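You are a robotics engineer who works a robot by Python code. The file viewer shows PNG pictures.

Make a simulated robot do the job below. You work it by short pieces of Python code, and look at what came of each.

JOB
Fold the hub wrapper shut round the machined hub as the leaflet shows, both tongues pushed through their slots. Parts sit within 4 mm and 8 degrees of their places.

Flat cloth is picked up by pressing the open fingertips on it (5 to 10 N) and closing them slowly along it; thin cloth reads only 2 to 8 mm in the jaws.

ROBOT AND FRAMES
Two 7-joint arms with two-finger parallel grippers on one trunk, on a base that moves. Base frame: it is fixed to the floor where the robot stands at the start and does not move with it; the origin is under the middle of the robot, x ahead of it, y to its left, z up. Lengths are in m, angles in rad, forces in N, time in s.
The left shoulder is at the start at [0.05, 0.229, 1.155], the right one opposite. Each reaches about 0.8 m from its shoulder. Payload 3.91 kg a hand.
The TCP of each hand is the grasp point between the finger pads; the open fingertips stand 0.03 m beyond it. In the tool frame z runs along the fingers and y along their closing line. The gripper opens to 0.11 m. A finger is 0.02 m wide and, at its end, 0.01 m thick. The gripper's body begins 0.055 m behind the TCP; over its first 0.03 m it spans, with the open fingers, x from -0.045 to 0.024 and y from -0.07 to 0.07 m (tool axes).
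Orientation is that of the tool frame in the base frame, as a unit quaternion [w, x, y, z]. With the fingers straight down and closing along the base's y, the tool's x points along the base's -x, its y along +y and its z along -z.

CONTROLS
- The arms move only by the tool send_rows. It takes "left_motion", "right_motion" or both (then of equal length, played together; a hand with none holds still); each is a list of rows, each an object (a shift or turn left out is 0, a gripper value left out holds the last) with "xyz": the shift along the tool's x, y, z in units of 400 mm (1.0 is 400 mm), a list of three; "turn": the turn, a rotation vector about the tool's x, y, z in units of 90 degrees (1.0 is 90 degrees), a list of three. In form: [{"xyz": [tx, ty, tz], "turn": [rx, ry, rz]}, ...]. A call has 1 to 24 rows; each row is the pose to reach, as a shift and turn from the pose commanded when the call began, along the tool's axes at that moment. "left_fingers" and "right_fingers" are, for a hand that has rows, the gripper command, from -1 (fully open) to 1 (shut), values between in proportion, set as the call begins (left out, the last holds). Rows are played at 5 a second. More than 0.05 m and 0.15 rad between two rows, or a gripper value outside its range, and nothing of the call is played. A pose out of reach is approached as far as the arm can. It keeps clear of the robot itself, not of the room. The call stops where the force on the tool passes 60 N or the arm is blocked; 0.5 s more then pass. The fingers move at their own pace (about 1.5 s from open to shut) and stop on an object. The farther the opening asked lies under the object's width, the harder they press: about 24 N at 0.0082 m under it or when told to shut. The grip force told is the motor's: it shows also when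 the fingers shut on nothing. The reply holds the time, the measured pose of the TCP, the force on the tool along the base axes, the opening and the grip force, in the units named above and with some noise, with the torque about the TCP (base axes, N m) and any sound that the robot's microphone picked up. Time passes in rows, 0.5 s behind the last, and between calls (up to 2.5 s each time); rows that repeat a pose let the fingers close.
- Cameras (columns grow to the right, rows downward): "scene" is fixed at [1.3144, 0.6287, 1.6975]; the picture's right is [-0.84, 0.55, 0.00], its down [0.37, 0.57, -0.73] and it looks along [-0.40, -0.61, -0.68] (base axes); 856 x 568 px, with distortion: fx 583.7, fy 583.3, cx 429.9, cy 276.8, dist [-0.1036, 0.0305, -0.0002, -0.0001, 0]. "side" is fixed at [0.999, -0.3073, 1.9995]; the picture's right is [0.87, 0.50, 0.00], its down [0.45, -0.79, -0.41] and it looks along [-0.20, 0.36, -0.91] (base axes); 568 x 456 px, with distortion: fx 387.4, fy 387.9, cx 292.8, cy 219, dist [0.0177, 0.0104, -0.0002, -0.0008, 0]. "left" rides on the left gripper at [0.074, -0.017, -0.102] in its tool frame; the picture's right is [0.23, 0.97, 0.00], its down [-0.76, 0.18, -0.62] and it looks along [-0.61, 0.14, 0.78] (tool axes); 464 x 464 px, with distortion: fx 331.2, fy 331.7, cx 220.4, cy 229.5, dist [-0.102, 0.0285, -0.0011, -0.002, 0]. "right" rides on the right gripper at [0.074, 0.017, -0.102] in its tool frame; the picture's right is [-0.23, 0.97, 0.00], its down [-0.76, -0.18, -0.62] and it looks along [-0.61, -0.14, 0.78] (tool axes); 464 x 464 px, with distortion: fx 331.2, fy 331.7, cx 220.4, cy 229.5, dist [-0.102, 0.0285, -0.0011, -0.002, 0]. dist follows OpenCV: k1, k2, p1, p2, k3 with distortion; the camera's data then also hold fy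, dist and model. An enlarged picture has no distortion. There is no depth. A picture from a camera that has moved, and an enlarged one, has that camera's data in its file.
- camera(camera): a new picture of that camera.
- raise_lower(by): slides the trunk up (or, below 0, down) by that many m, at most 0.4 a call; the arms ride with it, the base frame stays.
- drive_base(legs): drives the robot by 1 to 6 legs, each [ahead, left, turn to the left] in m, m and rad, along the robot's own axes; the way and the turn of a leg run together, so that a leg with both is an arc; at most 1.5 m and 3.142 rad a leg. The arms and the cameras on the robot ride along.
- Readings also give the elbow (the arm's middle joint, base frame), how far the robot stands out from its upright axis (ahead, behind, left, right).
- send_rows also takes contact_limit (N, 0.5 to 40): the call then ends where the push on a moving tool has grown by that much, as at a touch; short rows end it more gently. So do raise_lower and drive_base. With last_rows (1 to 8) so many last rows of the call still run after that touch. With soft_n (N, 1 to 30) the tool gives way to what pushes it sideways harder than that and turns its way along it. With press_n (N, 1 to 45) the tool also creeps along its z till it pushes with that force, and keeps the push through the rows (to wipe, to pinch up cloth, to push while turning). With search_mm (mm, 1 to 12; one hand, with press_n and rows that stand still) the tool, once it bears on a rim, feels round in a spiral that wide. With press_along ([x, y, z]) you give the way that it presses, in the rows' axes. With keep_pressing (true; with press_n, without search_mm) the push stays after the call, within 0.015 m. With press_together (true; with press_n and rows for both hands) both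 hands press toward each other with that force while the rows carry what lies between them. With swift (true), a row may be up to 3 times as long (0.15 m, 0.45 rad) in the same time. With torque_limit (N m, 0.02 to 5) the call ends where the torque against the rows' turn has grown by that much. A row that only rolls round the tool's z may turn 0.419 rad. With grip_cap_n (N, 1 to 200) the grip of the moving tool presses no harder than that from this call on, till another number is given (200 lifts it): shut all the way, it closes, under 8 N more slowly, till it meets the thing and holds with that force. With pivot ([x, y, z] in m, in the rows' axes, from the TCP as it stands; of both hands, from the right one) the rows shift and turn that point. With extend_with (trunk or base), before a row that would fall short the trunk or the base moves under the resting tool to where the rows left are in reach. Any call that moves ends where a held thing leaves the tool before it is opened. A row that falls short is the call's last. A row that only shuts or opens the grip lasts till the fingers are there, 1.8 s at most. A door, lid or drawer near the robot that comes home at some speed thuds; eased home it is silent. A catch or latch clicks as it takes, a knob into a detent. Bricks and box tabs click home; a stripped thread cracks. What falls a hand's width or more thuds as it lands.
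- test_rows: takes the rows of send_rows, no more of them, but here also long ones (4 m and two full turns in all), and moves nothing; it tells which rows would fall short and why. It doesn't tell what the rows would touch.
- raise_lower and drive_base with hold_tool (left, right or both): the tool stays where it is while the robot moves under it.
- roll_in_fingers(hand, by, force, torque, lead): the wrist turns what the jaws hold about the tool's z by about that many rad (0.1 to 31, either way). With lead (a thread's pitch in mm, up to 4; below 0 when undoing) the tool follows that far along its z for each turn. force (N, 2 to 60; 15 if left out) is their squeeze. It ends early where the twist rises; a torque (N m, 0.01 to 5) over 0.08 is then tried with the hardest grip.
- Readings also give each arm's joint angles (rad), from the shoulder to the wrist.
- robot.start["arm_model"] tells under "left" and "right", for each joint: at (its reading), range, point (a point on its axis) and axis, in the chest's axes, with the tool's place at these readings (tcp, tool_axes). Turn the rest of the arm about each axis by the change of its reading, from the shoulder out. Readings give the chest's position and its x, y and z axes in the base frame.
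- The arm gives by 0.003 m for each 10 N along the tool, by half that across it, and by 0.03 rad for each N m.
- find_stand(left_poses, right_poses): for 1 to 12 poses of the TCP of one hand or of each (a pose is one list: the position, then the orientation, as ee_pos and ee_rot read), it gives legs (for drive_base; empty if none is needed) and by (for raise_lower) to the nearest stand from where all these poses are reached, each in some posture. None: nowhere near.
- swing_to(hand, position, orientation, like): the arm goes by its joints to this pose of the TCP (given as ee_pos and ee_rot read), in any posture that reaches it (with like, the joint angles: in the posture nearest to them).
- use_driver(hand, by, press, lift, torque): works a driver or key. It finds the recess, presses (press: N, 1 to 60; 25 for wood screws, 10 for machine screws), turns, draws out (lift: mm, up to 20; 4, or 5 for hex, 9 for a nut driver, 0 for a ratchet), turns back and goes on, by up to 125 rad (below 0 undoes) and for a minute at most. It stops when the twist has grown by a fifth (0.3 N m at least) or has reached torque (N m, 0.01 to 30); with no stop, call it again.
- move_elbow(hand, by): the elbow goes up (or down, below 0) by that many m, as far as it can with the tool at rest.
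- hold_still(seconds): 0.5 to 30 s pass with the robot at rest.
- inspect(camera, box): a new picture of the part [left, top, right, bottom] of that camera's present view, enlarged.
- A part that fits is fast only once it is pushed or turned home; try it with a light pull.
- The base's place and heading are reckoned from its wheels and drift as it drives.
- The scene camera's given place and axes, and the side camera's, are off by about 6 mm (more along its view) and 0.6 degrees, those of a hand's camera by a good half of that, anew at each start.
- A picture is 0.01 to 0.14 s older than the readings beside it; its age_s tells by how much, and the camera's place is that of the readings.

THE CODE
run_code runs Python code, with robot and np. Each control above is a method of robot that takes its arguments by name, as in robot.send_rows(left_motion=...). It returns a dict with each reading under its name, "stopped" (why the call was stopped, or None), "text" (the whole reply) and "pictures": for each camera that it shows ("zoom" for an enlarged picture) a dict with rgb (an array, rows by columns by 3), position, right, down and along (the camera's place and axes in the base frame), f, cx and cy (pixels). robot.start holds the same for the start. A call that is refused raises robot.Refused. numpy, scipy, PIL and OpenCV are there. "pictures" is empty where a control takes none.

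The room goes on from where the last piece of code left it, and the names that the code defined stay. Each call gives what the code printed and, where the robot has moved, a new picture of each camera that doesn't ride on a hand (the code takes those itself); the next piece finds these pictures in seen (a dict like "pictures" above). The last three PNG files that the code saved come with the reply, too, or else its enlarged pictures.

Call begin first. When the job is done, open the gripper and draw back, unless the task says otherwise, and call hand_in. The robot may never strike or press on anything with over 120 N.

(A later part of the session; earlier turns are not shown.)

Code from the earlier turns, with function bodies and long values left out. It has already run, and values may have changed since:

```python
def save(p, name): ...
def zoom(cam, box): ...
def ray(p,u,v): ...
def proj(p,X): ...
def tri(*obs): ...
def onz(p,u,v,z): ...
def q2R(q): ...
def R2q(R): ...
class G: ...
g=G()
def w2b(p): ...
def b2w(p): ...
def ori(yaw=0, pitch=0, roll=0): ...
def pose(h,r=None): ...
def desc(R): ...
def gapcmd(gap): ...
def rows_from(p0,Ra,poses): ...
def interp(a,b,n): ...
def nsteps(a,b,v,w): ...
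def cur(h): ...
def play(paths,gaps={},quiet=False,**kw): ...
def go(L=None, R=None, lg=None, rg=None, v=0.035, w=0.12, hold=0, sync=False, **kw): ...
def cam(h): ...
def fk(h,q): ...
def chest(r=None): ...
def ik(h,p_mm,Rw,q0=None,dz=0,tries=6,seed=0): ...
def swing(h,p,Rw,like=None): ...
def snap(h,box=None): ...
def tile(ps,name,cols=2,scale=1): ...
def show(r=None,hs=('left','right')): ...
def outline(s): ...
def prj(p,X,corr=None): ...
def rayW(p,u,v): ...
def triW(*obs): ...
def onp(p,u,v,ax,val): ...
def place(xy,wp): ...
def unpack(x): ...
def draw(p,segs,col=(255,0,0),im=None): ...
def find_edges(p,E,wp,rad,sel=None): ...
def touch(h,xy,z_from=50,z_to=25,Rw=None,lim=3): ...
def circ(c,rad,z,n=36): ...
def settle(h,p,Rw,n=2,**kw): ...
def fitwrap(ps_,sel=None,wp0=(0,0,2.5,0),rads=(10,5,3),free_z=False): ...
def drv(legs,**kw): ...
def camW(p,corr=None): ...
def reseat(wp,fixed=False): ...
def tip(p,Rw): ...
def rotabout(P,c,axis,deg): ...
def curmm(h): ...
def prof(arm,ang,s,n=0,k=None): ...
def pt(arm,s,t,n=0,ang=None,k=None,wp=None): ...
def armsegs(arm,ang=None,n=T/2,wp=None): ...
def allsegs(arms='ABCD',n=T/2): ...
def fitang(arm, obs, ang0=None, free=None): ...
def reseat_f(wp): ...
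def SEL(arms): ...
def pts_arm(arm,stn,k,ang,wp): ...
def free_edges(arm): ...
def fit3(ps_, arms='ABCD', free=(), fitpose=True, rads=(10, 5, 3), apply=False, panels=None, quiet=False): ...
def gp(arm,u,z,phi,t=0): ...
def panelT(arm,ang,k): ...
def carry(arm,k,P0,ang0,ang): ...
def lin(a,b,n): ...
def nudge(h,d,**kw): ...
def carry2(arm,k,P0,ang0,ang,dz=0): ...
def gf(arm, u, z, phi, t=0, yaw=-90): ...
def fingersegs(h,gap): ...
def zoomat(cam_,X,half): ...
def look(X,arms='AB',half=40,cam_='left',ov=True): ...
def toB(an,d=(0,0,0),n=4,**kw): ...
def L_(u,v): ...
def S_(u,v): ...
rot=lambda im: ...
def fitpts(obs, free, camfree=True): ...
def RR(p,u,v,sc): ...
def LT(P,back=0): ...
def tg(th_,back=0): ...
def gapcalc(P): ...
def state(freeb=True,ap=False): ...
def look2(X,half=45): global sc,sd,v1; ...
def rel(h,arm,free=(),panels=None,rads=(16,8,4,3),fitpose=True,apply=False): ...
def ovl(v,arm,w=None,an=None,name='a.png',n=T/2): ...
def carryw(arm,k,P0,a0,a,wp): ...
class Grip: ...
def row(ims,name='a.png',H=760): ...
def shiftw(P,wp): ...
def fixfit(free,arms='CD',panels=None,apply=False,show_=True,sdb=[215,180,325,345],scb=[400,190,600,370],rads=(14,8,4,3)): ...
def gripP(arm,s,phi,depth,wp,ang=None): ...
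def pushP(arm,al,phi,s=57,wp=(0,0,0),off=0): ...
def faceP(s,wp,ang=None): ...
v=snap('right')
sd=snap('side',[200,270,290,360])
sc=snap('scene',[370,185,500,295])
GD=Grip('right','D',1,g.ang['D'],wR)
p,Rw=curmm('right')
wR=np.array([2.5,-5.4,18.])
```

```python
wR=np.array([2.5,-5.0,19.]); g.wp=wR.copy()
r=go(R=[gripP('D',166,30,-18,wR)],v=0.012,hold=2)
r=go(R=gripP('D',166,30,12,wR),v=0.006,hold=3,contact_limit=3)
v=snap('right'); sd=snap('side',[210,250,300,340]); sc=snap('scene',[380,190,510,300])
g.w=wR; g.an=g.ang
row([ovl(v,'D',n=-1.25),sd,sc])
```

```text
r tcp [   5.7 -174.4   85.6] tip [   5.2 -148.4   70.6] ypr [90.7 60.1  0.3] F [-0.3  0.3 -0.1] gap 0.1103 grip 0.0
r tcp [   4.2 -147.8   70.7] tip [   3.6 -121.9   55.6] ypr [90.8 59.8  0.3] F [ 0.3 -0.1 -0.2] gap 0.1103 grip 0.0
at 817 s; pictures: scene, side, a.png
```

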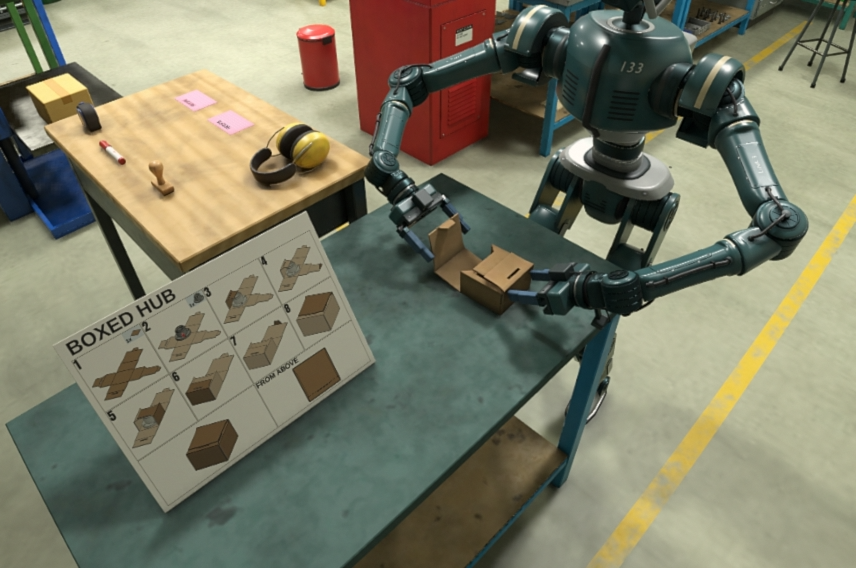

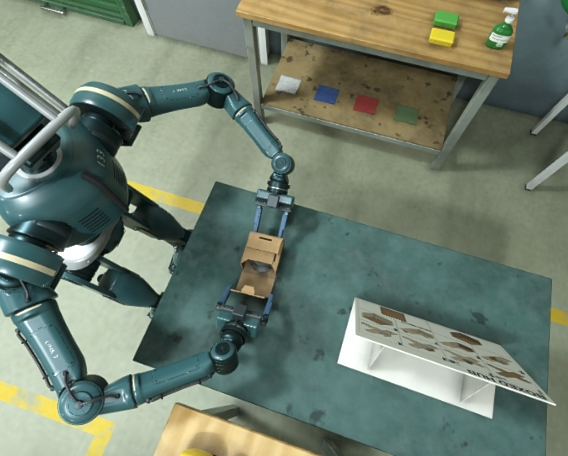

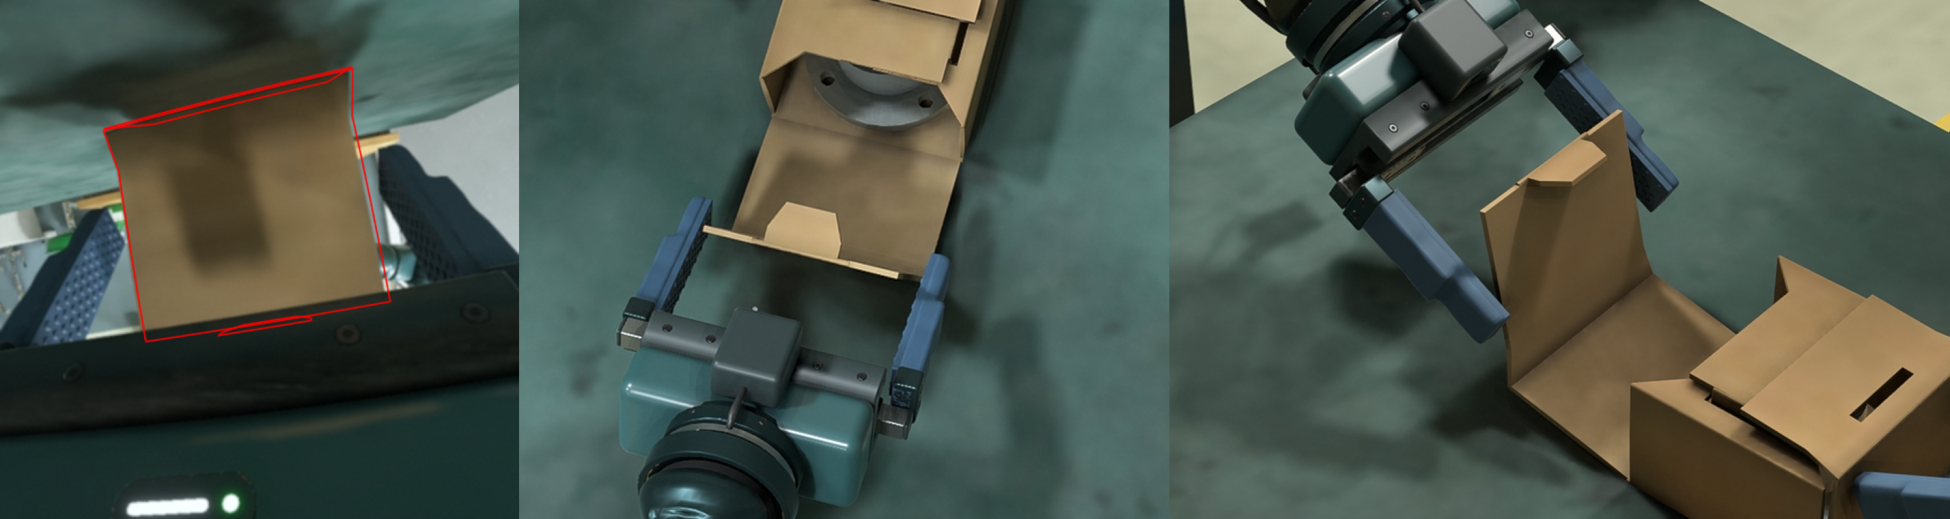

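```python
nudge('right',[1.0,1.5,-0.5],v=0.002,hold=2)
r=go(R=(None,None),rg=0.0,hold=7,grip_cap_n=18)
wR=np.array([3.0,-4.0,19.])
GD=Grip('right','D',1,g.ang['D'],wR)
r=GD.to([7,100,90],n=8)
r=GD.to([5,125,90],n=7,contact_limit=6)
w,an=fixfit([('C',0),('C',1),('D',0),('D',1)],panels={'D':[0,1]},scb=[410,200,560,330],sdb=[215,215,305,325])
```

```text
r tcp [   5.2 -145.4   68.1] tip [   4.7 -119.5   53. ] ypr [90.8 59.8  0.3] F [ 0.2 -0.1  0. ] gap 0.1103 grip 0.0
r tcp [   4.9 -145.2   68.3] tip [   4.3 -119.3   53.2] ypr [90.8 59.8  0.3] F [-0.1 -0.  -0. ] gap 0.0939 grip 15.8
r tcp [   3.6 -119.7   67.7] tip [   3.3 -103.7   42.3] ypr [91.  32.2 -0. ] F [-2.5 -2.3  1.9] gap 0.0939 grip 16.6
r tcp [  4.2 -98.4  60.2] tip [  4.2 -93.8  30.6] ypr [91.   9.  -0.3] F [-1.3 -1.4  2.4] gap 0.0939 grip 16.2
fit wp [ 2.5 -0.6 21.5] {'D': [5.0, 124.4, 90.0], 'C': [88.6, 84.7]} n 119 res 0.3
at 825 s; pictures: scene, side, a.png
```

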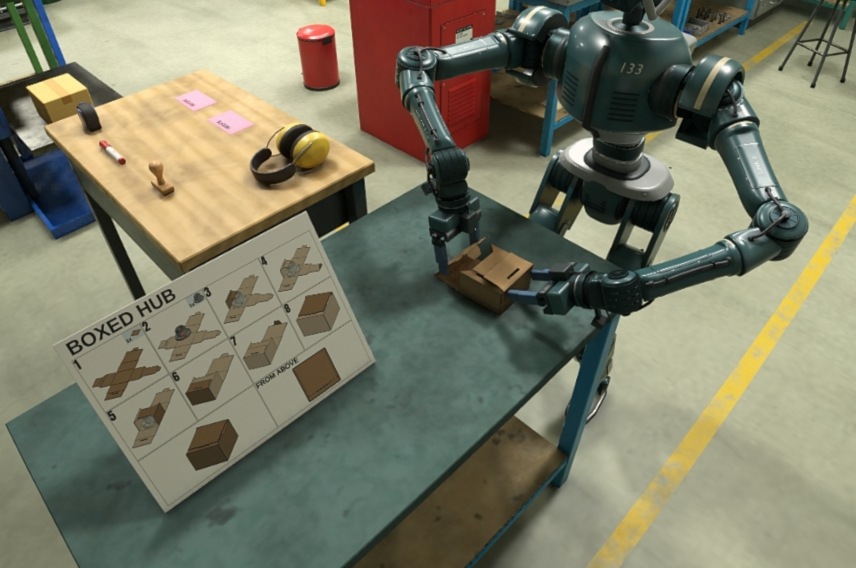

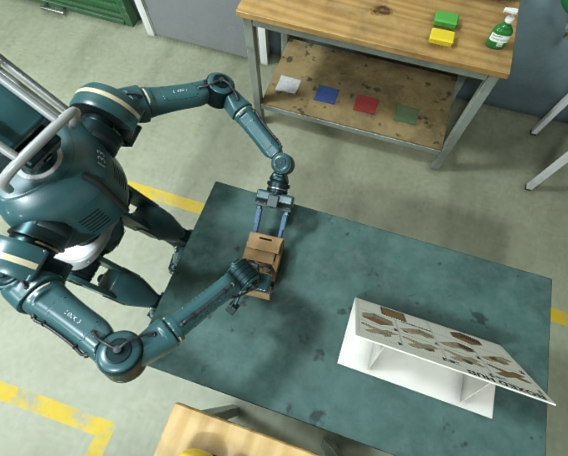

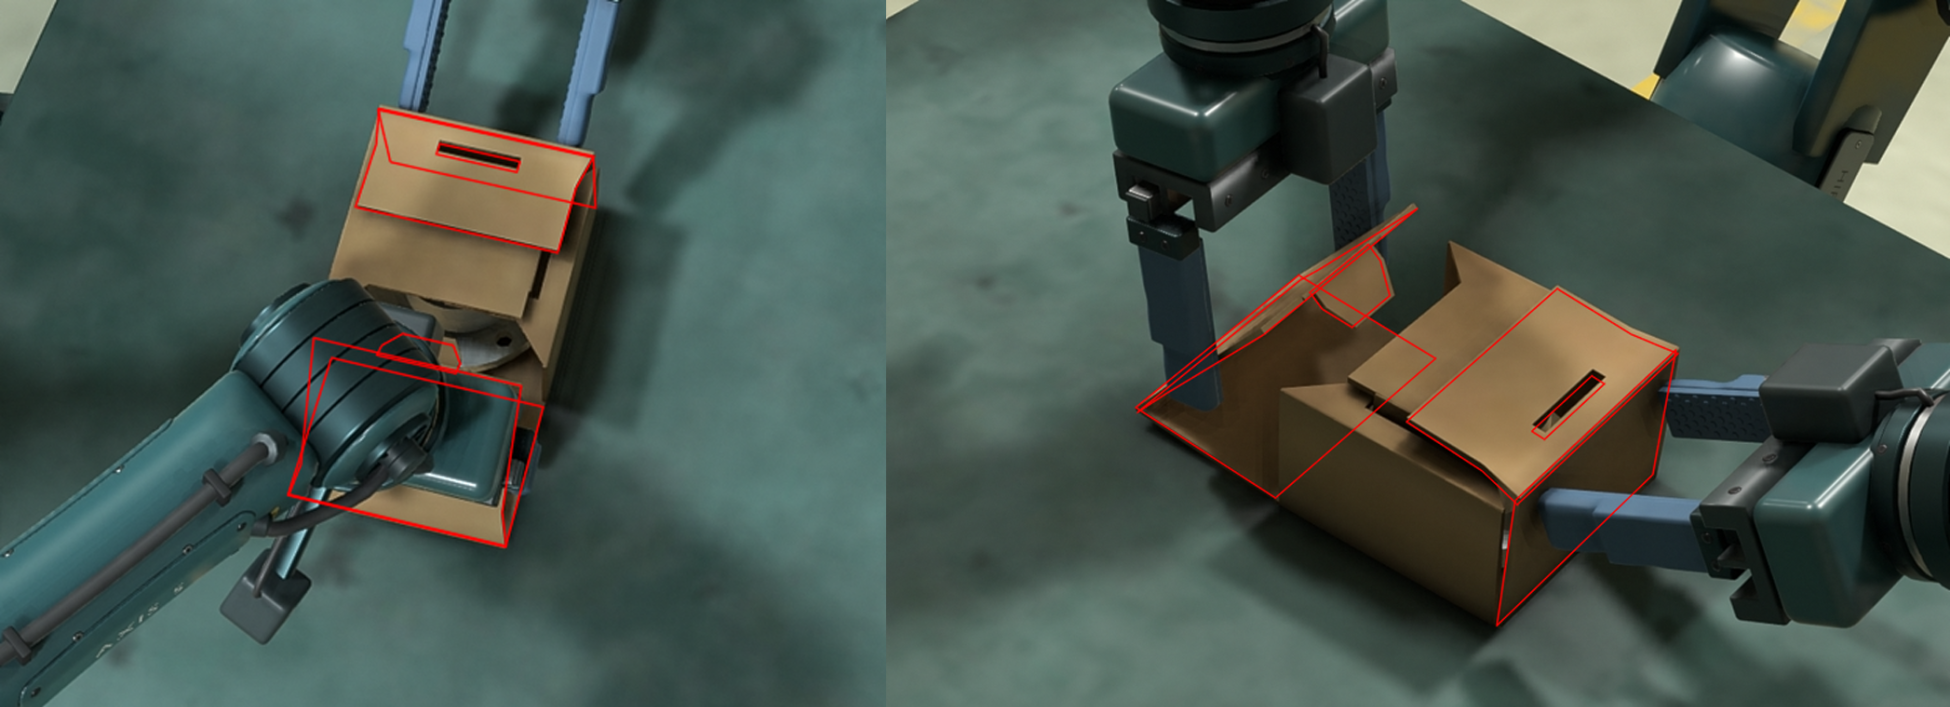

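```python
r=GD.to([4,133,90],n=4,contact_limit=3)
if not r['stopped']: r=GD.to([4,138,90],n=4,contact_limit=3)
w,an=fixfit([('C',0),('C',1),('D',0),('D',1)],panels={'D':[0,1]},scb=[410,200,560,330],sdb=[215,215,305,325],show_=False)
scp=snap('scene',[410,200,560,330])
r=GD.to([12,99,90],n=9)
r=go(R=(None,None),rg=0.11,hold=4)
p,Rw=curmm('right')
r=go(R=[(p-Rw.apply([0,0,40]),Rw),shiftw(gp('D',150,80,40),wR)],v=0.012,hold=3)
g.ang['D']=[11,96,90]
w,an=fixfit([('C',0),('C',1),('D',0),('D',1)],apply=True)
row([scp],'b.png',500)
```

```text
r tcp [  4.  -92.2  54.4] tip [  4.  -91.1  24.4] ypr [91.2  2.1 -0.1] F [-1.8 -0.7  2.4] gap 0.0939 grip 16.7
r tcp [  4.2 -89.4  52.9] tip [  4.2 -90.   22.9] ypr [91.2 -1.1 -0.1] F [-0.4  0.2  2.7] gap 0.0939 grip 15.9
  >> stopped in row 4 (right hand): the force on the tool changed by as much as was asked; the commanded pose now lies on the row's line, as far along as the tool got
fit wp [ 2.4 -0.9 23.3] {'D': [4.0, 135.3, 90.0], 'C': [88.2, 85.0]} n 112 res 0.34
r tcp [   6.  -116.8   73.9] tip [   5.8 -102.7   47.5] ypr [91.2 28.2 -0.1] F [-1.3 -0.3 -0.3] gap 0.0939 grip 16.4
r tcp [   5.4 -115.3   72.1] tip [   5.1 -101.3   45.6] ypr [90.4 27.8  0.4] F [-0.1 -0.2 -0. ] gap 0.11 grip 0.1
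r tcp [   6.3 -178.3   98.3] tip [   5.8 -155.5   78.8] ypr [90.7 49.5  0.3] F [ 0.1 -0.2  0.5] gap 0.11 grip 0.1
fit wp [ 3.1 -2.5 28.5] {'D': [13.6, 96.3, 90.0], 'C': [86.6, 86.0]} n 189 res 0.43
at 834 s; pictures: scene, side, a.png, b.png
```

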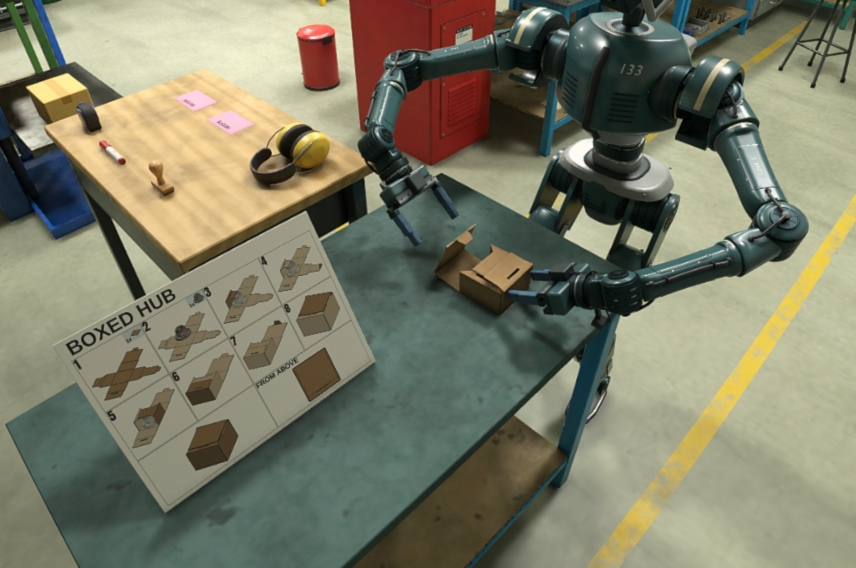

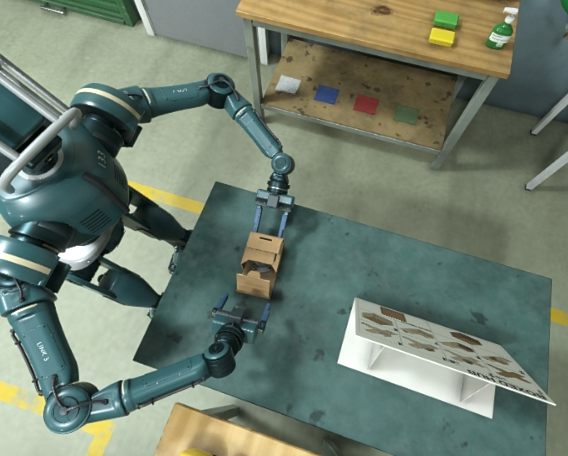

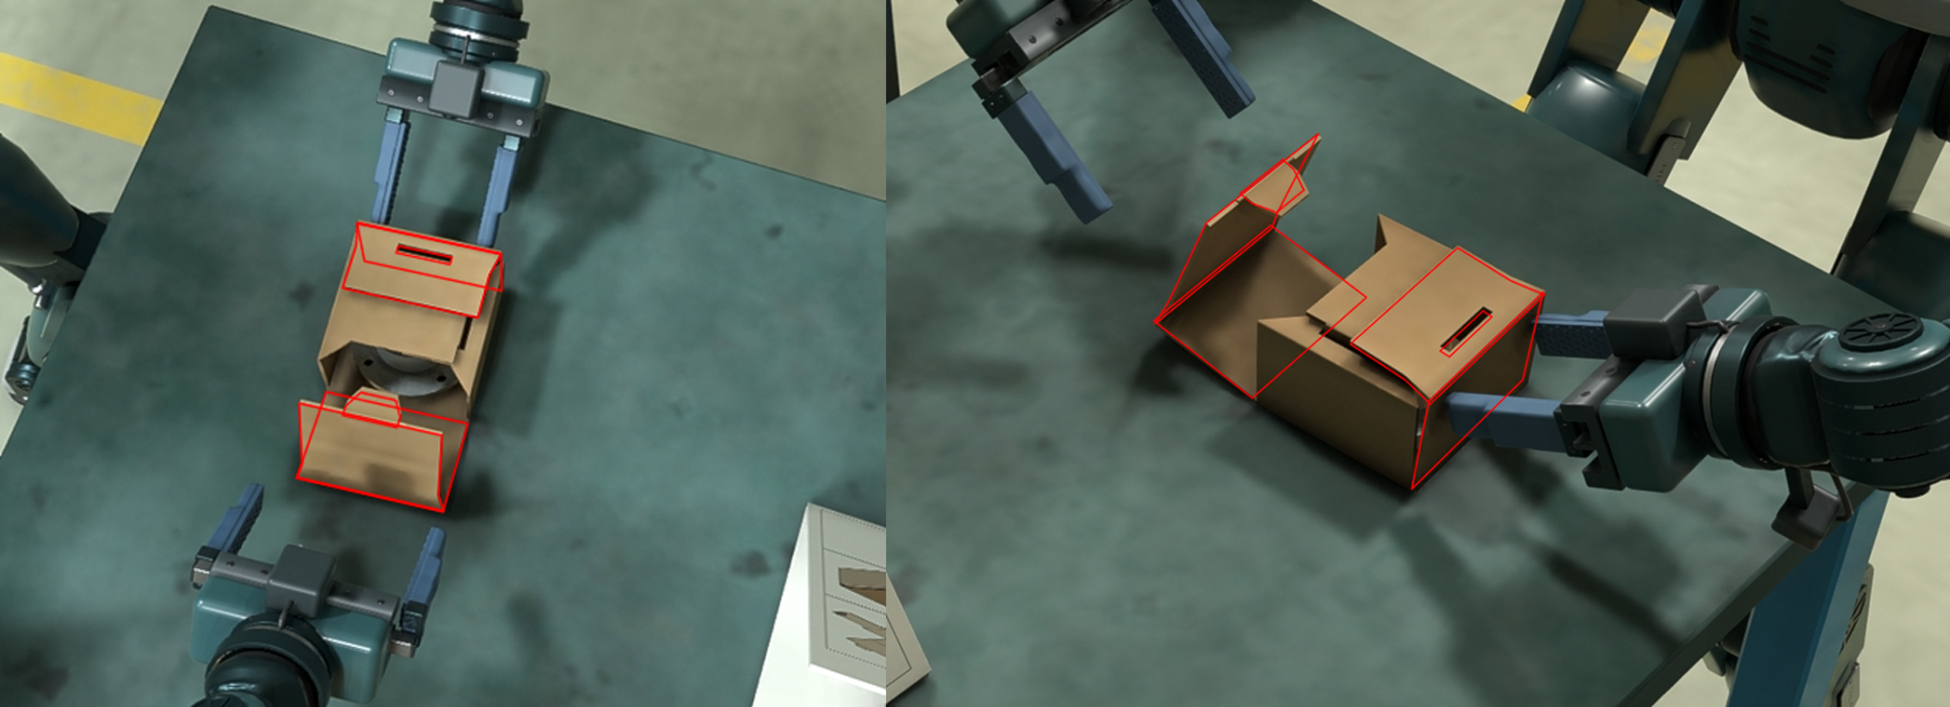

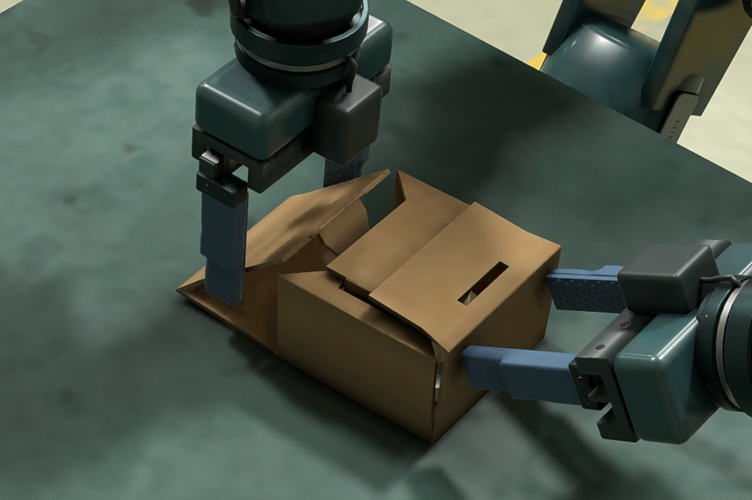

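```python
w=g.wf.copy(); reseat_f([w[0],w[1],0,w[2]]); reseat([w[0],w[1],0,w[2]]); g.wf=np.zeros(3); g.wp=np.zeros(3)
wL=np.array([-1.8,0.6,2.0]); wR=np.array([0.8,-3.0,2.0])
show(); print(curmm('left')[0], pushP('C',91,28,wp=wL)[0])
r=go(L=[pushP('C',91.5,ph,wp=wL) for ph in (28,33,38,43,48,52)],v=0.004,hold=3,contact_limit=4)
w,an=fixfit([('C',0),('C',1),('D',0),('D',1)],apply=True,show_=False)
v=snap('left'); sc=snap('scene',[400,170,640,370])
row([v,sc])
```

```text
l tcp [-1.1 86.1 63. ] tip [-1.7 59.7 48.9] ypr [-91.4  62.   -0. ] F [-0.1  0.9 -0.3] gap 0.066 grip 0.2
r tcp [  -1.8 -175.8   98.3] tip [  -1.6 -153.    78.8] ypr [89.1 49.5  0.3] F [ 0.1 -0.2  0.5] gap 0.11 grip 0.1
[-1.0591 86.1439 63.    ] [-1.9667 83.9727 63.0763]
l tcp [-2.5 77.9 75.6] tip [-2.4 59.5 51.9] ypr [-89.9  37.9   0.1] F [0.2 1.1 0.1] gap 0.066 grip 0.0
fit wp [-0.  -0.4  1.1] {'D': [13.6, 96.5, 90.0], 'C': [88.1, 86.6]} n 182 res 0.37
at 836 s; pictures: scene, side, a.png
```

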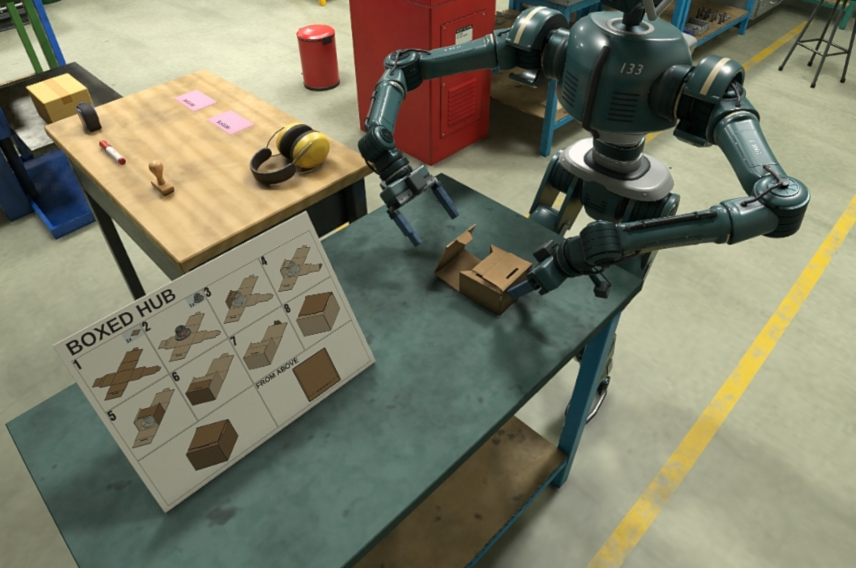

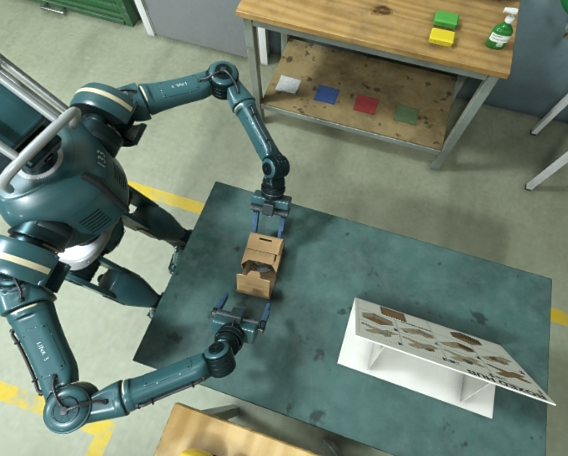

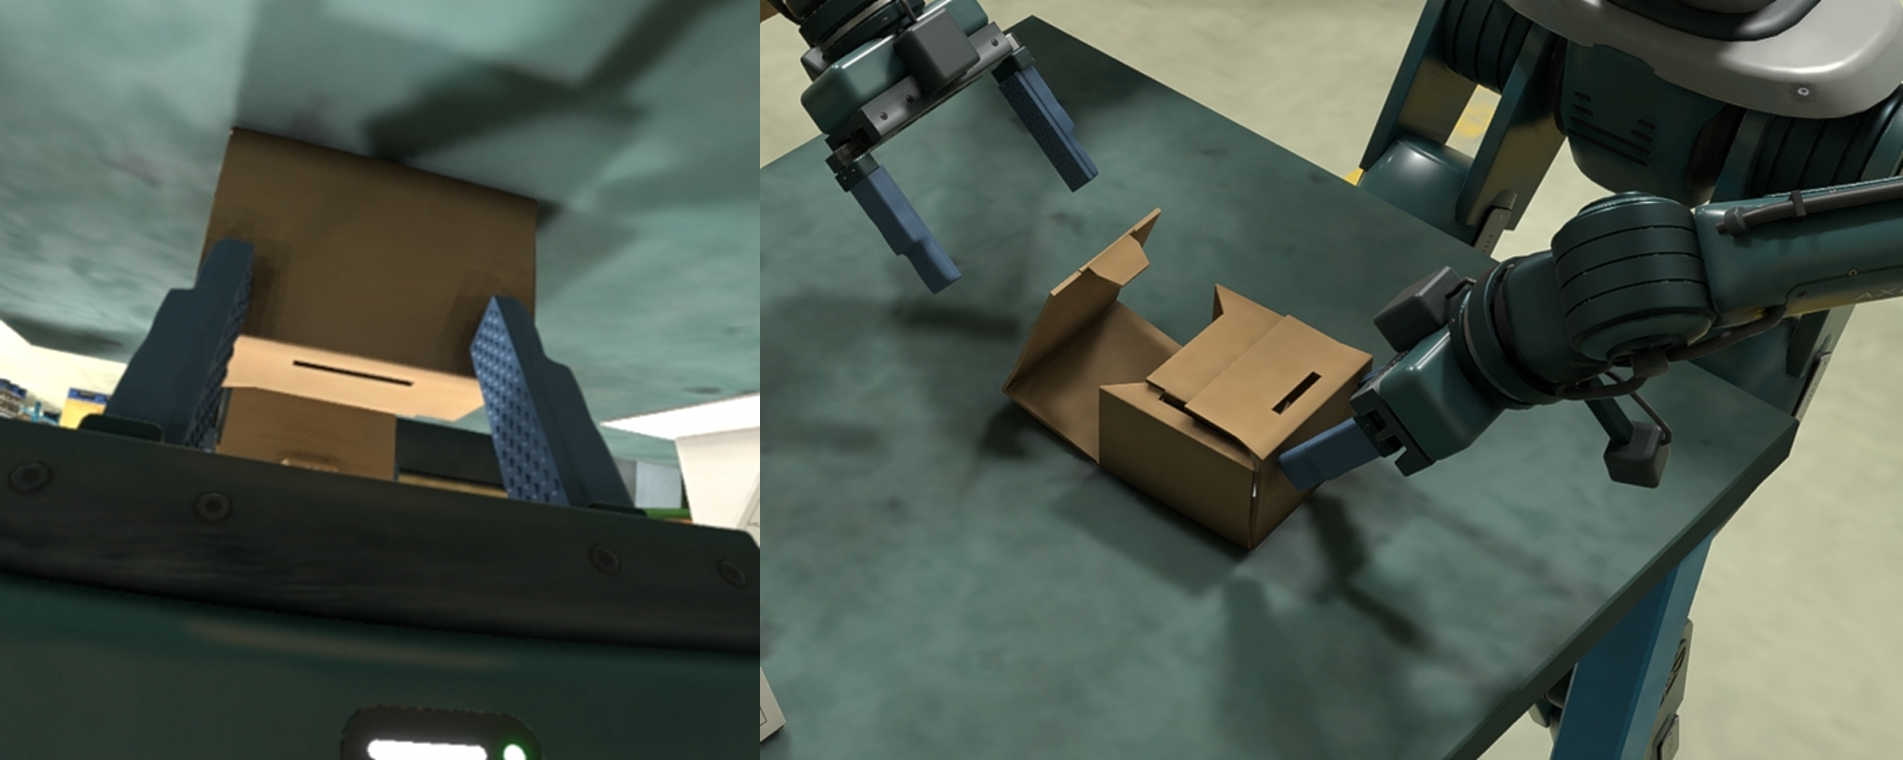

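```python
g.wp=wR.copy()
r=go(R=[gripP('D',161,28,-20,wR)],v=0.012,hold=2)
r=go(R=gripP('D',161,28,7,wR),v=0.005,hold=3,contact_limit=3)
v=snap('right'); sd=snap('side',[210,250,300,340]); sc=snap('scene',[390,195,520,305])
g.w=wR; g.an=g.ang
row([ovl(v,'D',n=-1.25),sd,sc])
```

```text
r tcp [   1.  -151.5   78.1] tip [   1.1 -125.2   63.7] ypr [89.8 61.3  0.1] F [ 0.1 -0.2  0.1] gap 0.11 grip 0.0
r tcp [   0.7 -129.5   66.2] tip [   0.8 -103.2   51.8] ypr [89.5 61.4  0.3] F [ 0.  -0.3  0.2] gap 0.11 grip 0.1
at 839 s; pictures: scene, side, a.png
```

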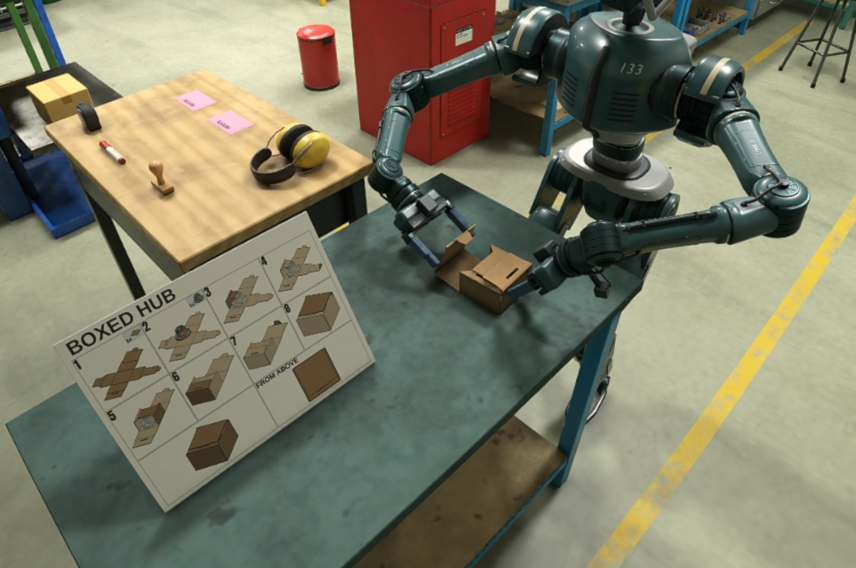

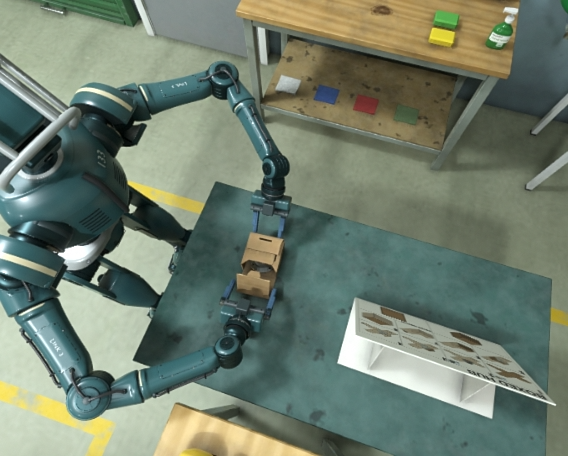

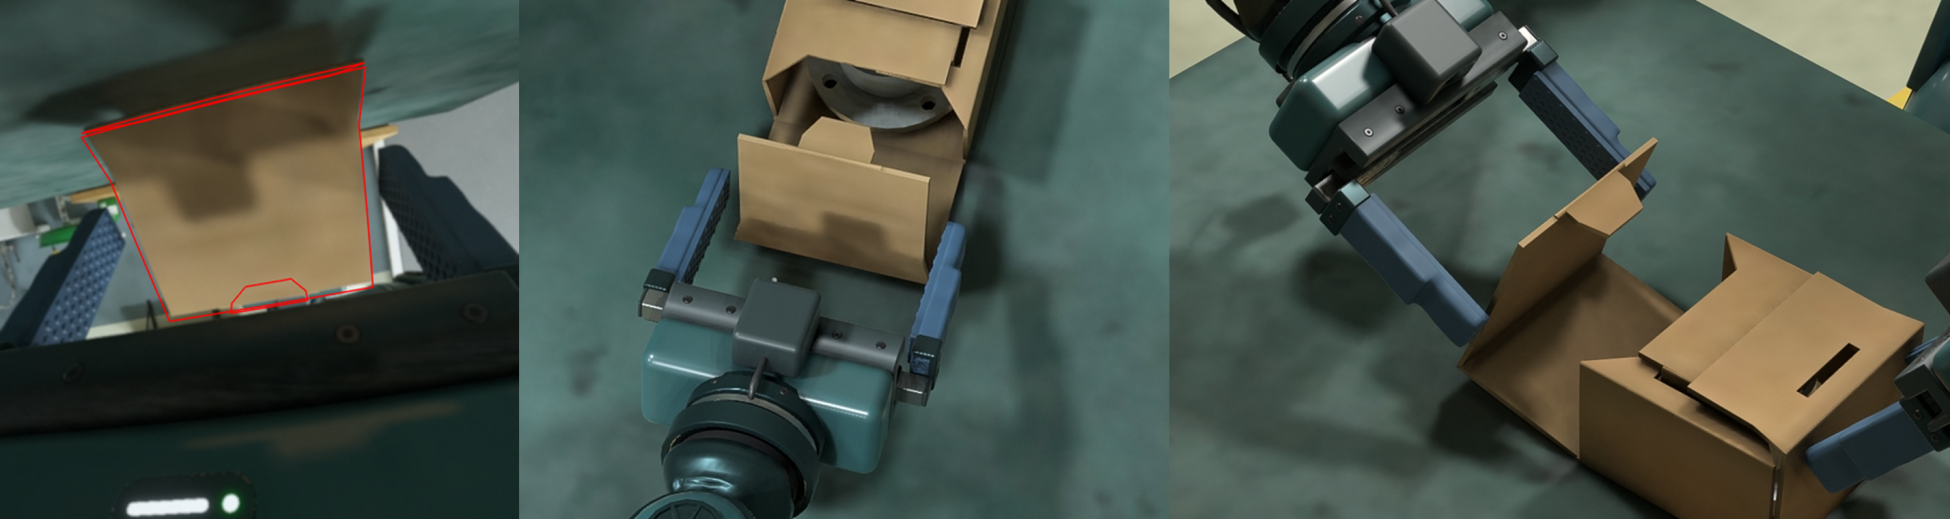

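```python
nudge('right',[-0.3,1.6,-0.8],v=0.002,hold=2)
r=go(R=(None,None),rg=0.0,hold=7,grip_cap_n=14)
wR=np.array([0.5,-2.0,1.0])
GD=Grip('right','D',1,g.ang['D'],wR)
r=GD.to([45,90,90],n=9)
r=GD.to([68,83,90],n=7,contact_limit=6)
show()
w,an=fixfit([('C',0),('C',1),('D',0),('D',1)],panels={'D':[0,1]},scb=[400,140,640,340],sdb=[215,195,305,325])
```

```text
r tcp [   0.2 -127.    65.5] tip [   0.2 -100.7   51.1] ypr [89.5 61.4  0.3] F [ 0.3  0.2 -0.2] gap 0.11 grip 0.1
r tcp [  -0.1 -126.9   65.5] tip [  -0.1 -100.6   51.1] ypr [89.6 61.3  0.4] F [-0. -0. -0.] gap 0.0939 grip 13.0
r tcp [ -0.2 -89.3  96.7] tip [ -0.1 -71.4  72.6] ypr [90.  36.6 -0.2] F [-1.4 -1.3 -0.8] gap 0.0939 grip 13.0
r tcp [  0.3 -54.5 106.7] tip [  0.5 -44.   78.6] ypr [89.8 20.4 -0.3] F [-0.2 -1.8  0. ] gap 0.0939 grip 13.5
l tcp [-2.4 77.9 75.6] tip [-2.3 59.4 51.9] ypr [-89.8  37.9   0.1] F [0.1 0.9 0. ] gap 0.066 grip 0.2
r tcp [  0.3 -54.5 106.7] tip [  0.5 -44.   78.6] ypr [89.8 20.4 -0.3] F [-0.2 -1.8  0. ] gap 0.0939 grip 13.5
fit wp [ 1.  -0.7  5.7] {'D': [68.1, 84.2, 90.0], 'C': [85.5, 89.0]} n 121 res 0.53
at 847 s; pictures: scene, side, a.png
```

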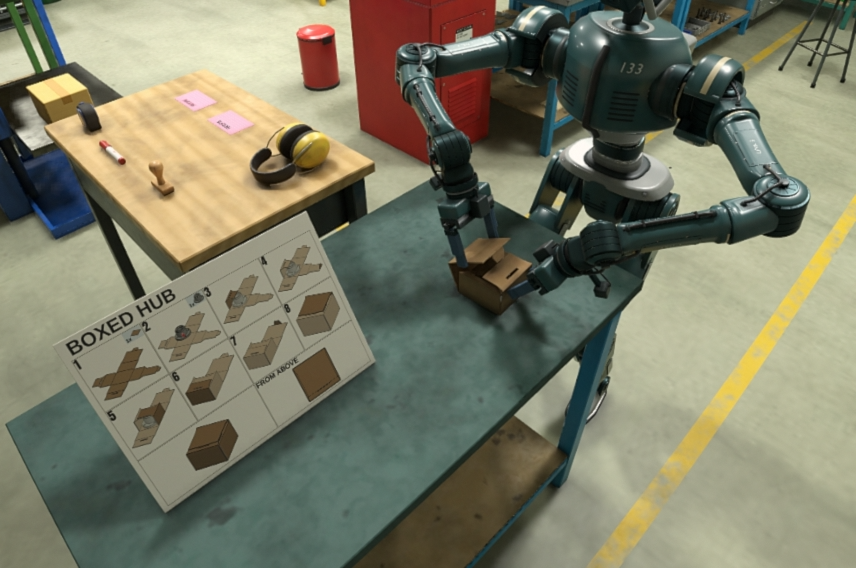

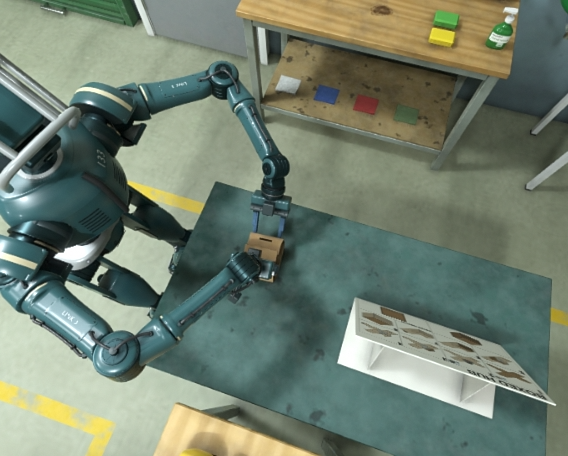

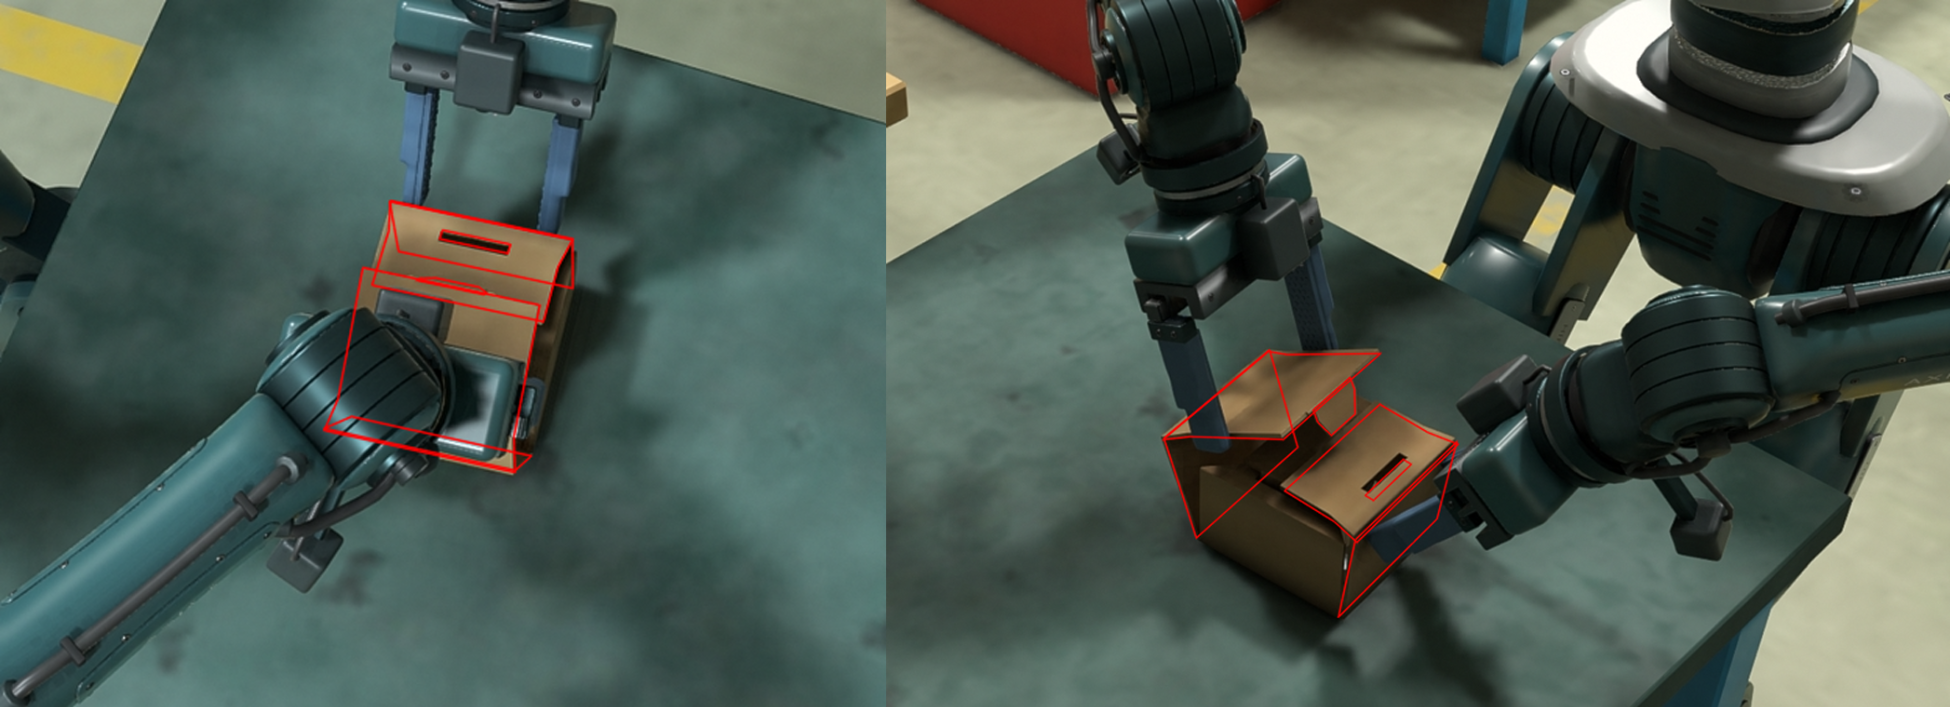

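```python
r=GD.to([78,81,90],n=4,contact_limit=5)
r=GD.to([47,92,90],n=9)
r=go(R=(None,None),rg=0.11,hold=4)
p,Rw=curmm('right')
r=go(R=[(p-Rw.apply([0,0,30]),Rw),shiftw(gp('D',105,105,38),wR)],v=0.012,hold=3)
g.ang['D']=[46,92,90]; g.ang['C']=[88,85.5]
w,an=fixfit([('C',0),('C',1),('D',0),('D',1)],apply=True,scb=[410,200,570,340],sdb=[215,210,305,320])
```

```text
r tcp [  0.5 -36.5 104.4] tip [  0.6 -30.   75.1] ypr [89.8 12.4 -0.2] F [-1.  -2.1  2.3] gap 0.0939 grip 13.5
r tcp [  0.2 -83.2  96.3] tip [  0.3 -67.1  71. ] ypr [89.8 32.4 -0.1] F [ 1.1 -0.5  0.3] gap 0.0939 grip 12.6
r tcp [  0.3 -83.3  96.2] tip [  0.3 -67.   71. ] ypr [89.5 32.9  0.3] F [ 0.1 -0.1 -0.2] gap 0.1103 grip 0.2
r tcp [  -0.3 -131.   122.5] tip [  -0.3 -107.5  103.8] ypr [90.  51.4  0. ] F [ 0.  -0.3 -0.2] gap 0.1103 grip 0.1
fit wp [0.9 0.7 2.9] {'D': [45.8, 94.6, 90.0], 'C': [88.9, 84.7]} n 195 res 0.27
at 855 s; pictures: scene, side, a.png
```

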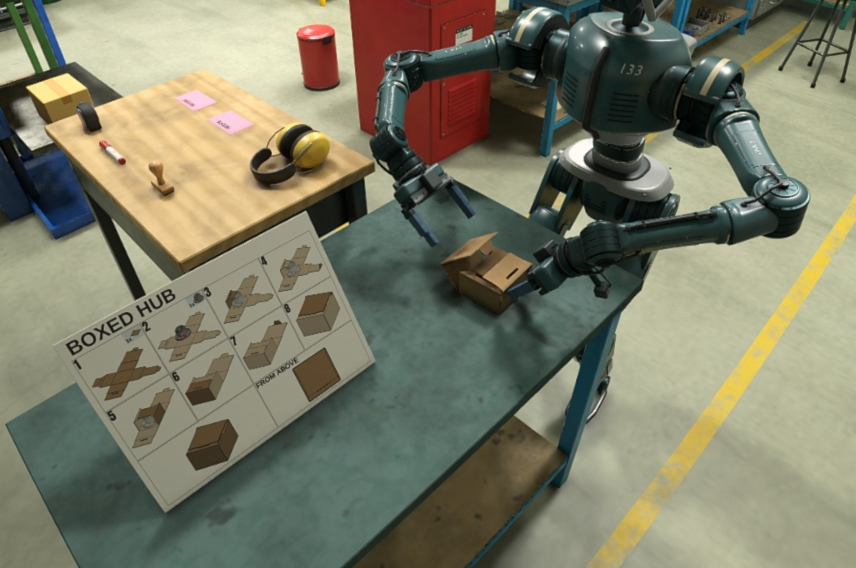

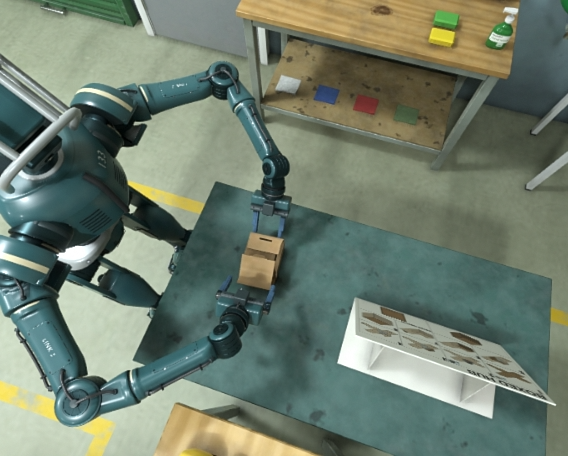

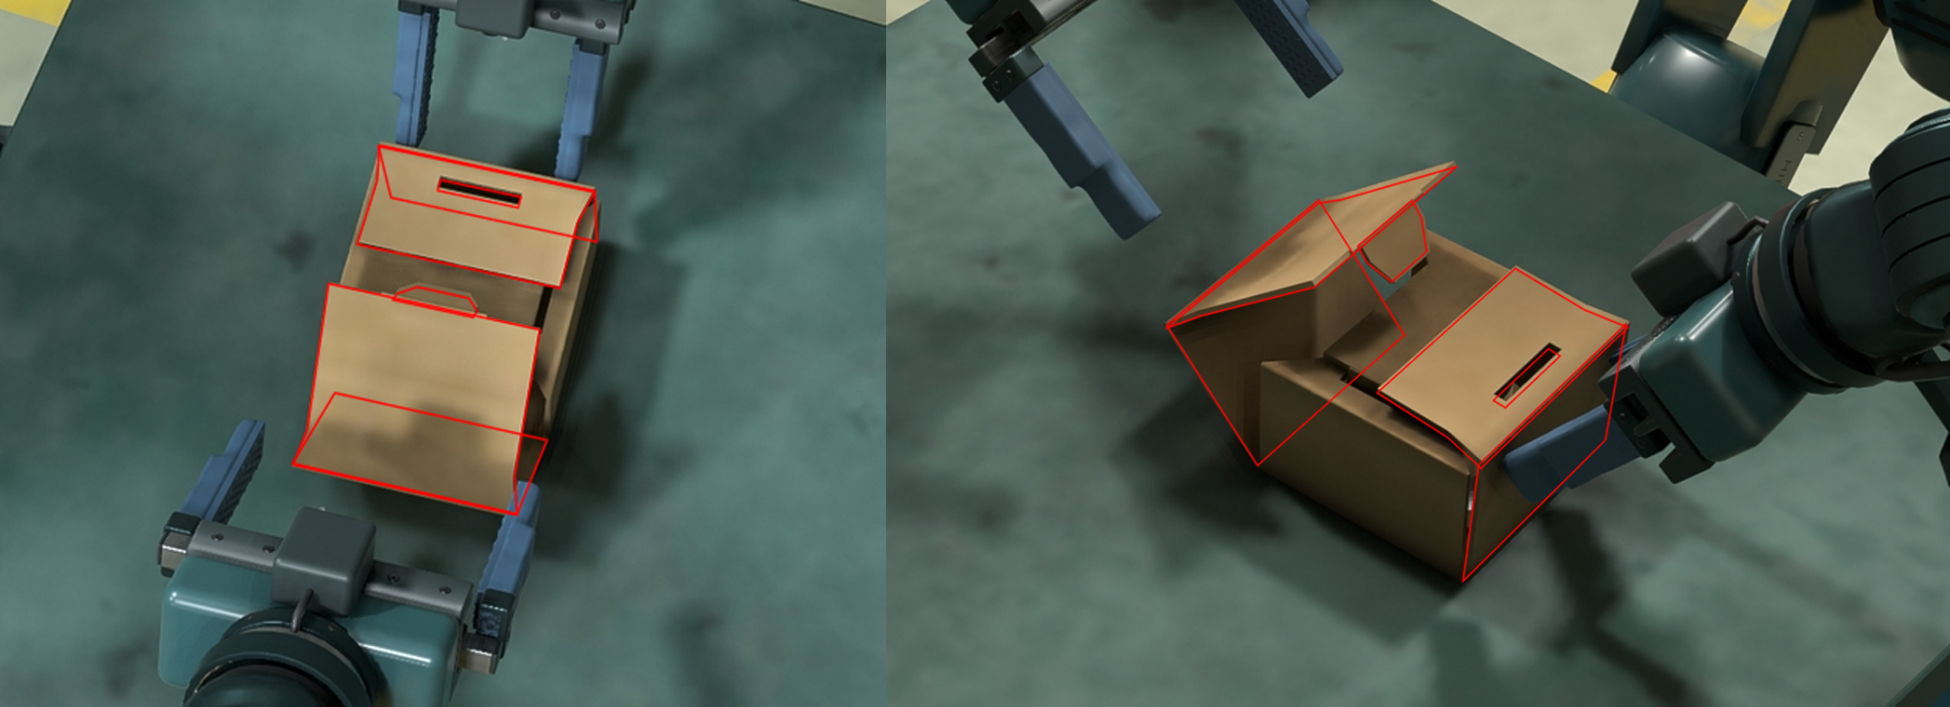

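```python
wR=np.array([1.2,-1.0,3.0]); g.wp=wR.copy()
r=go(R=[gripP('D',158,42,-15,wR)],v=0.01,hold=2)
r=go(R=gripP('D',158,42,4,wR),v=0.004,hold=3,contact_limit=3)
v=snap('right'); sd=snap('side',[225,245,295,315]); sc=snap('scene',[420,215,510,295])
g.w=wR; g.an=g.ang
row([ovl(v,'D',n=-1.25),sd,sc])
print(v['rgb'].shape); row([v],'b.png',928)
```

```text
r tcp [   1.5 -107.7  103.6] tip [  1.5 -85.6  83.3] ypr [89.8 47.5  0.2] F [0.1 0.1 0.4] gap 0.1103 grip 0.0
r tcp [  1.1 -91.3  93. ] tip [  1.1 -69.2  72.7] ypr [89.8 47.5  0.2] F [-0.1  0.2 -0.2] gap 0.1103 grip 0.0
(464, 464, 3)
at 858 s; pictures: scene, side, a.png, b.png
```

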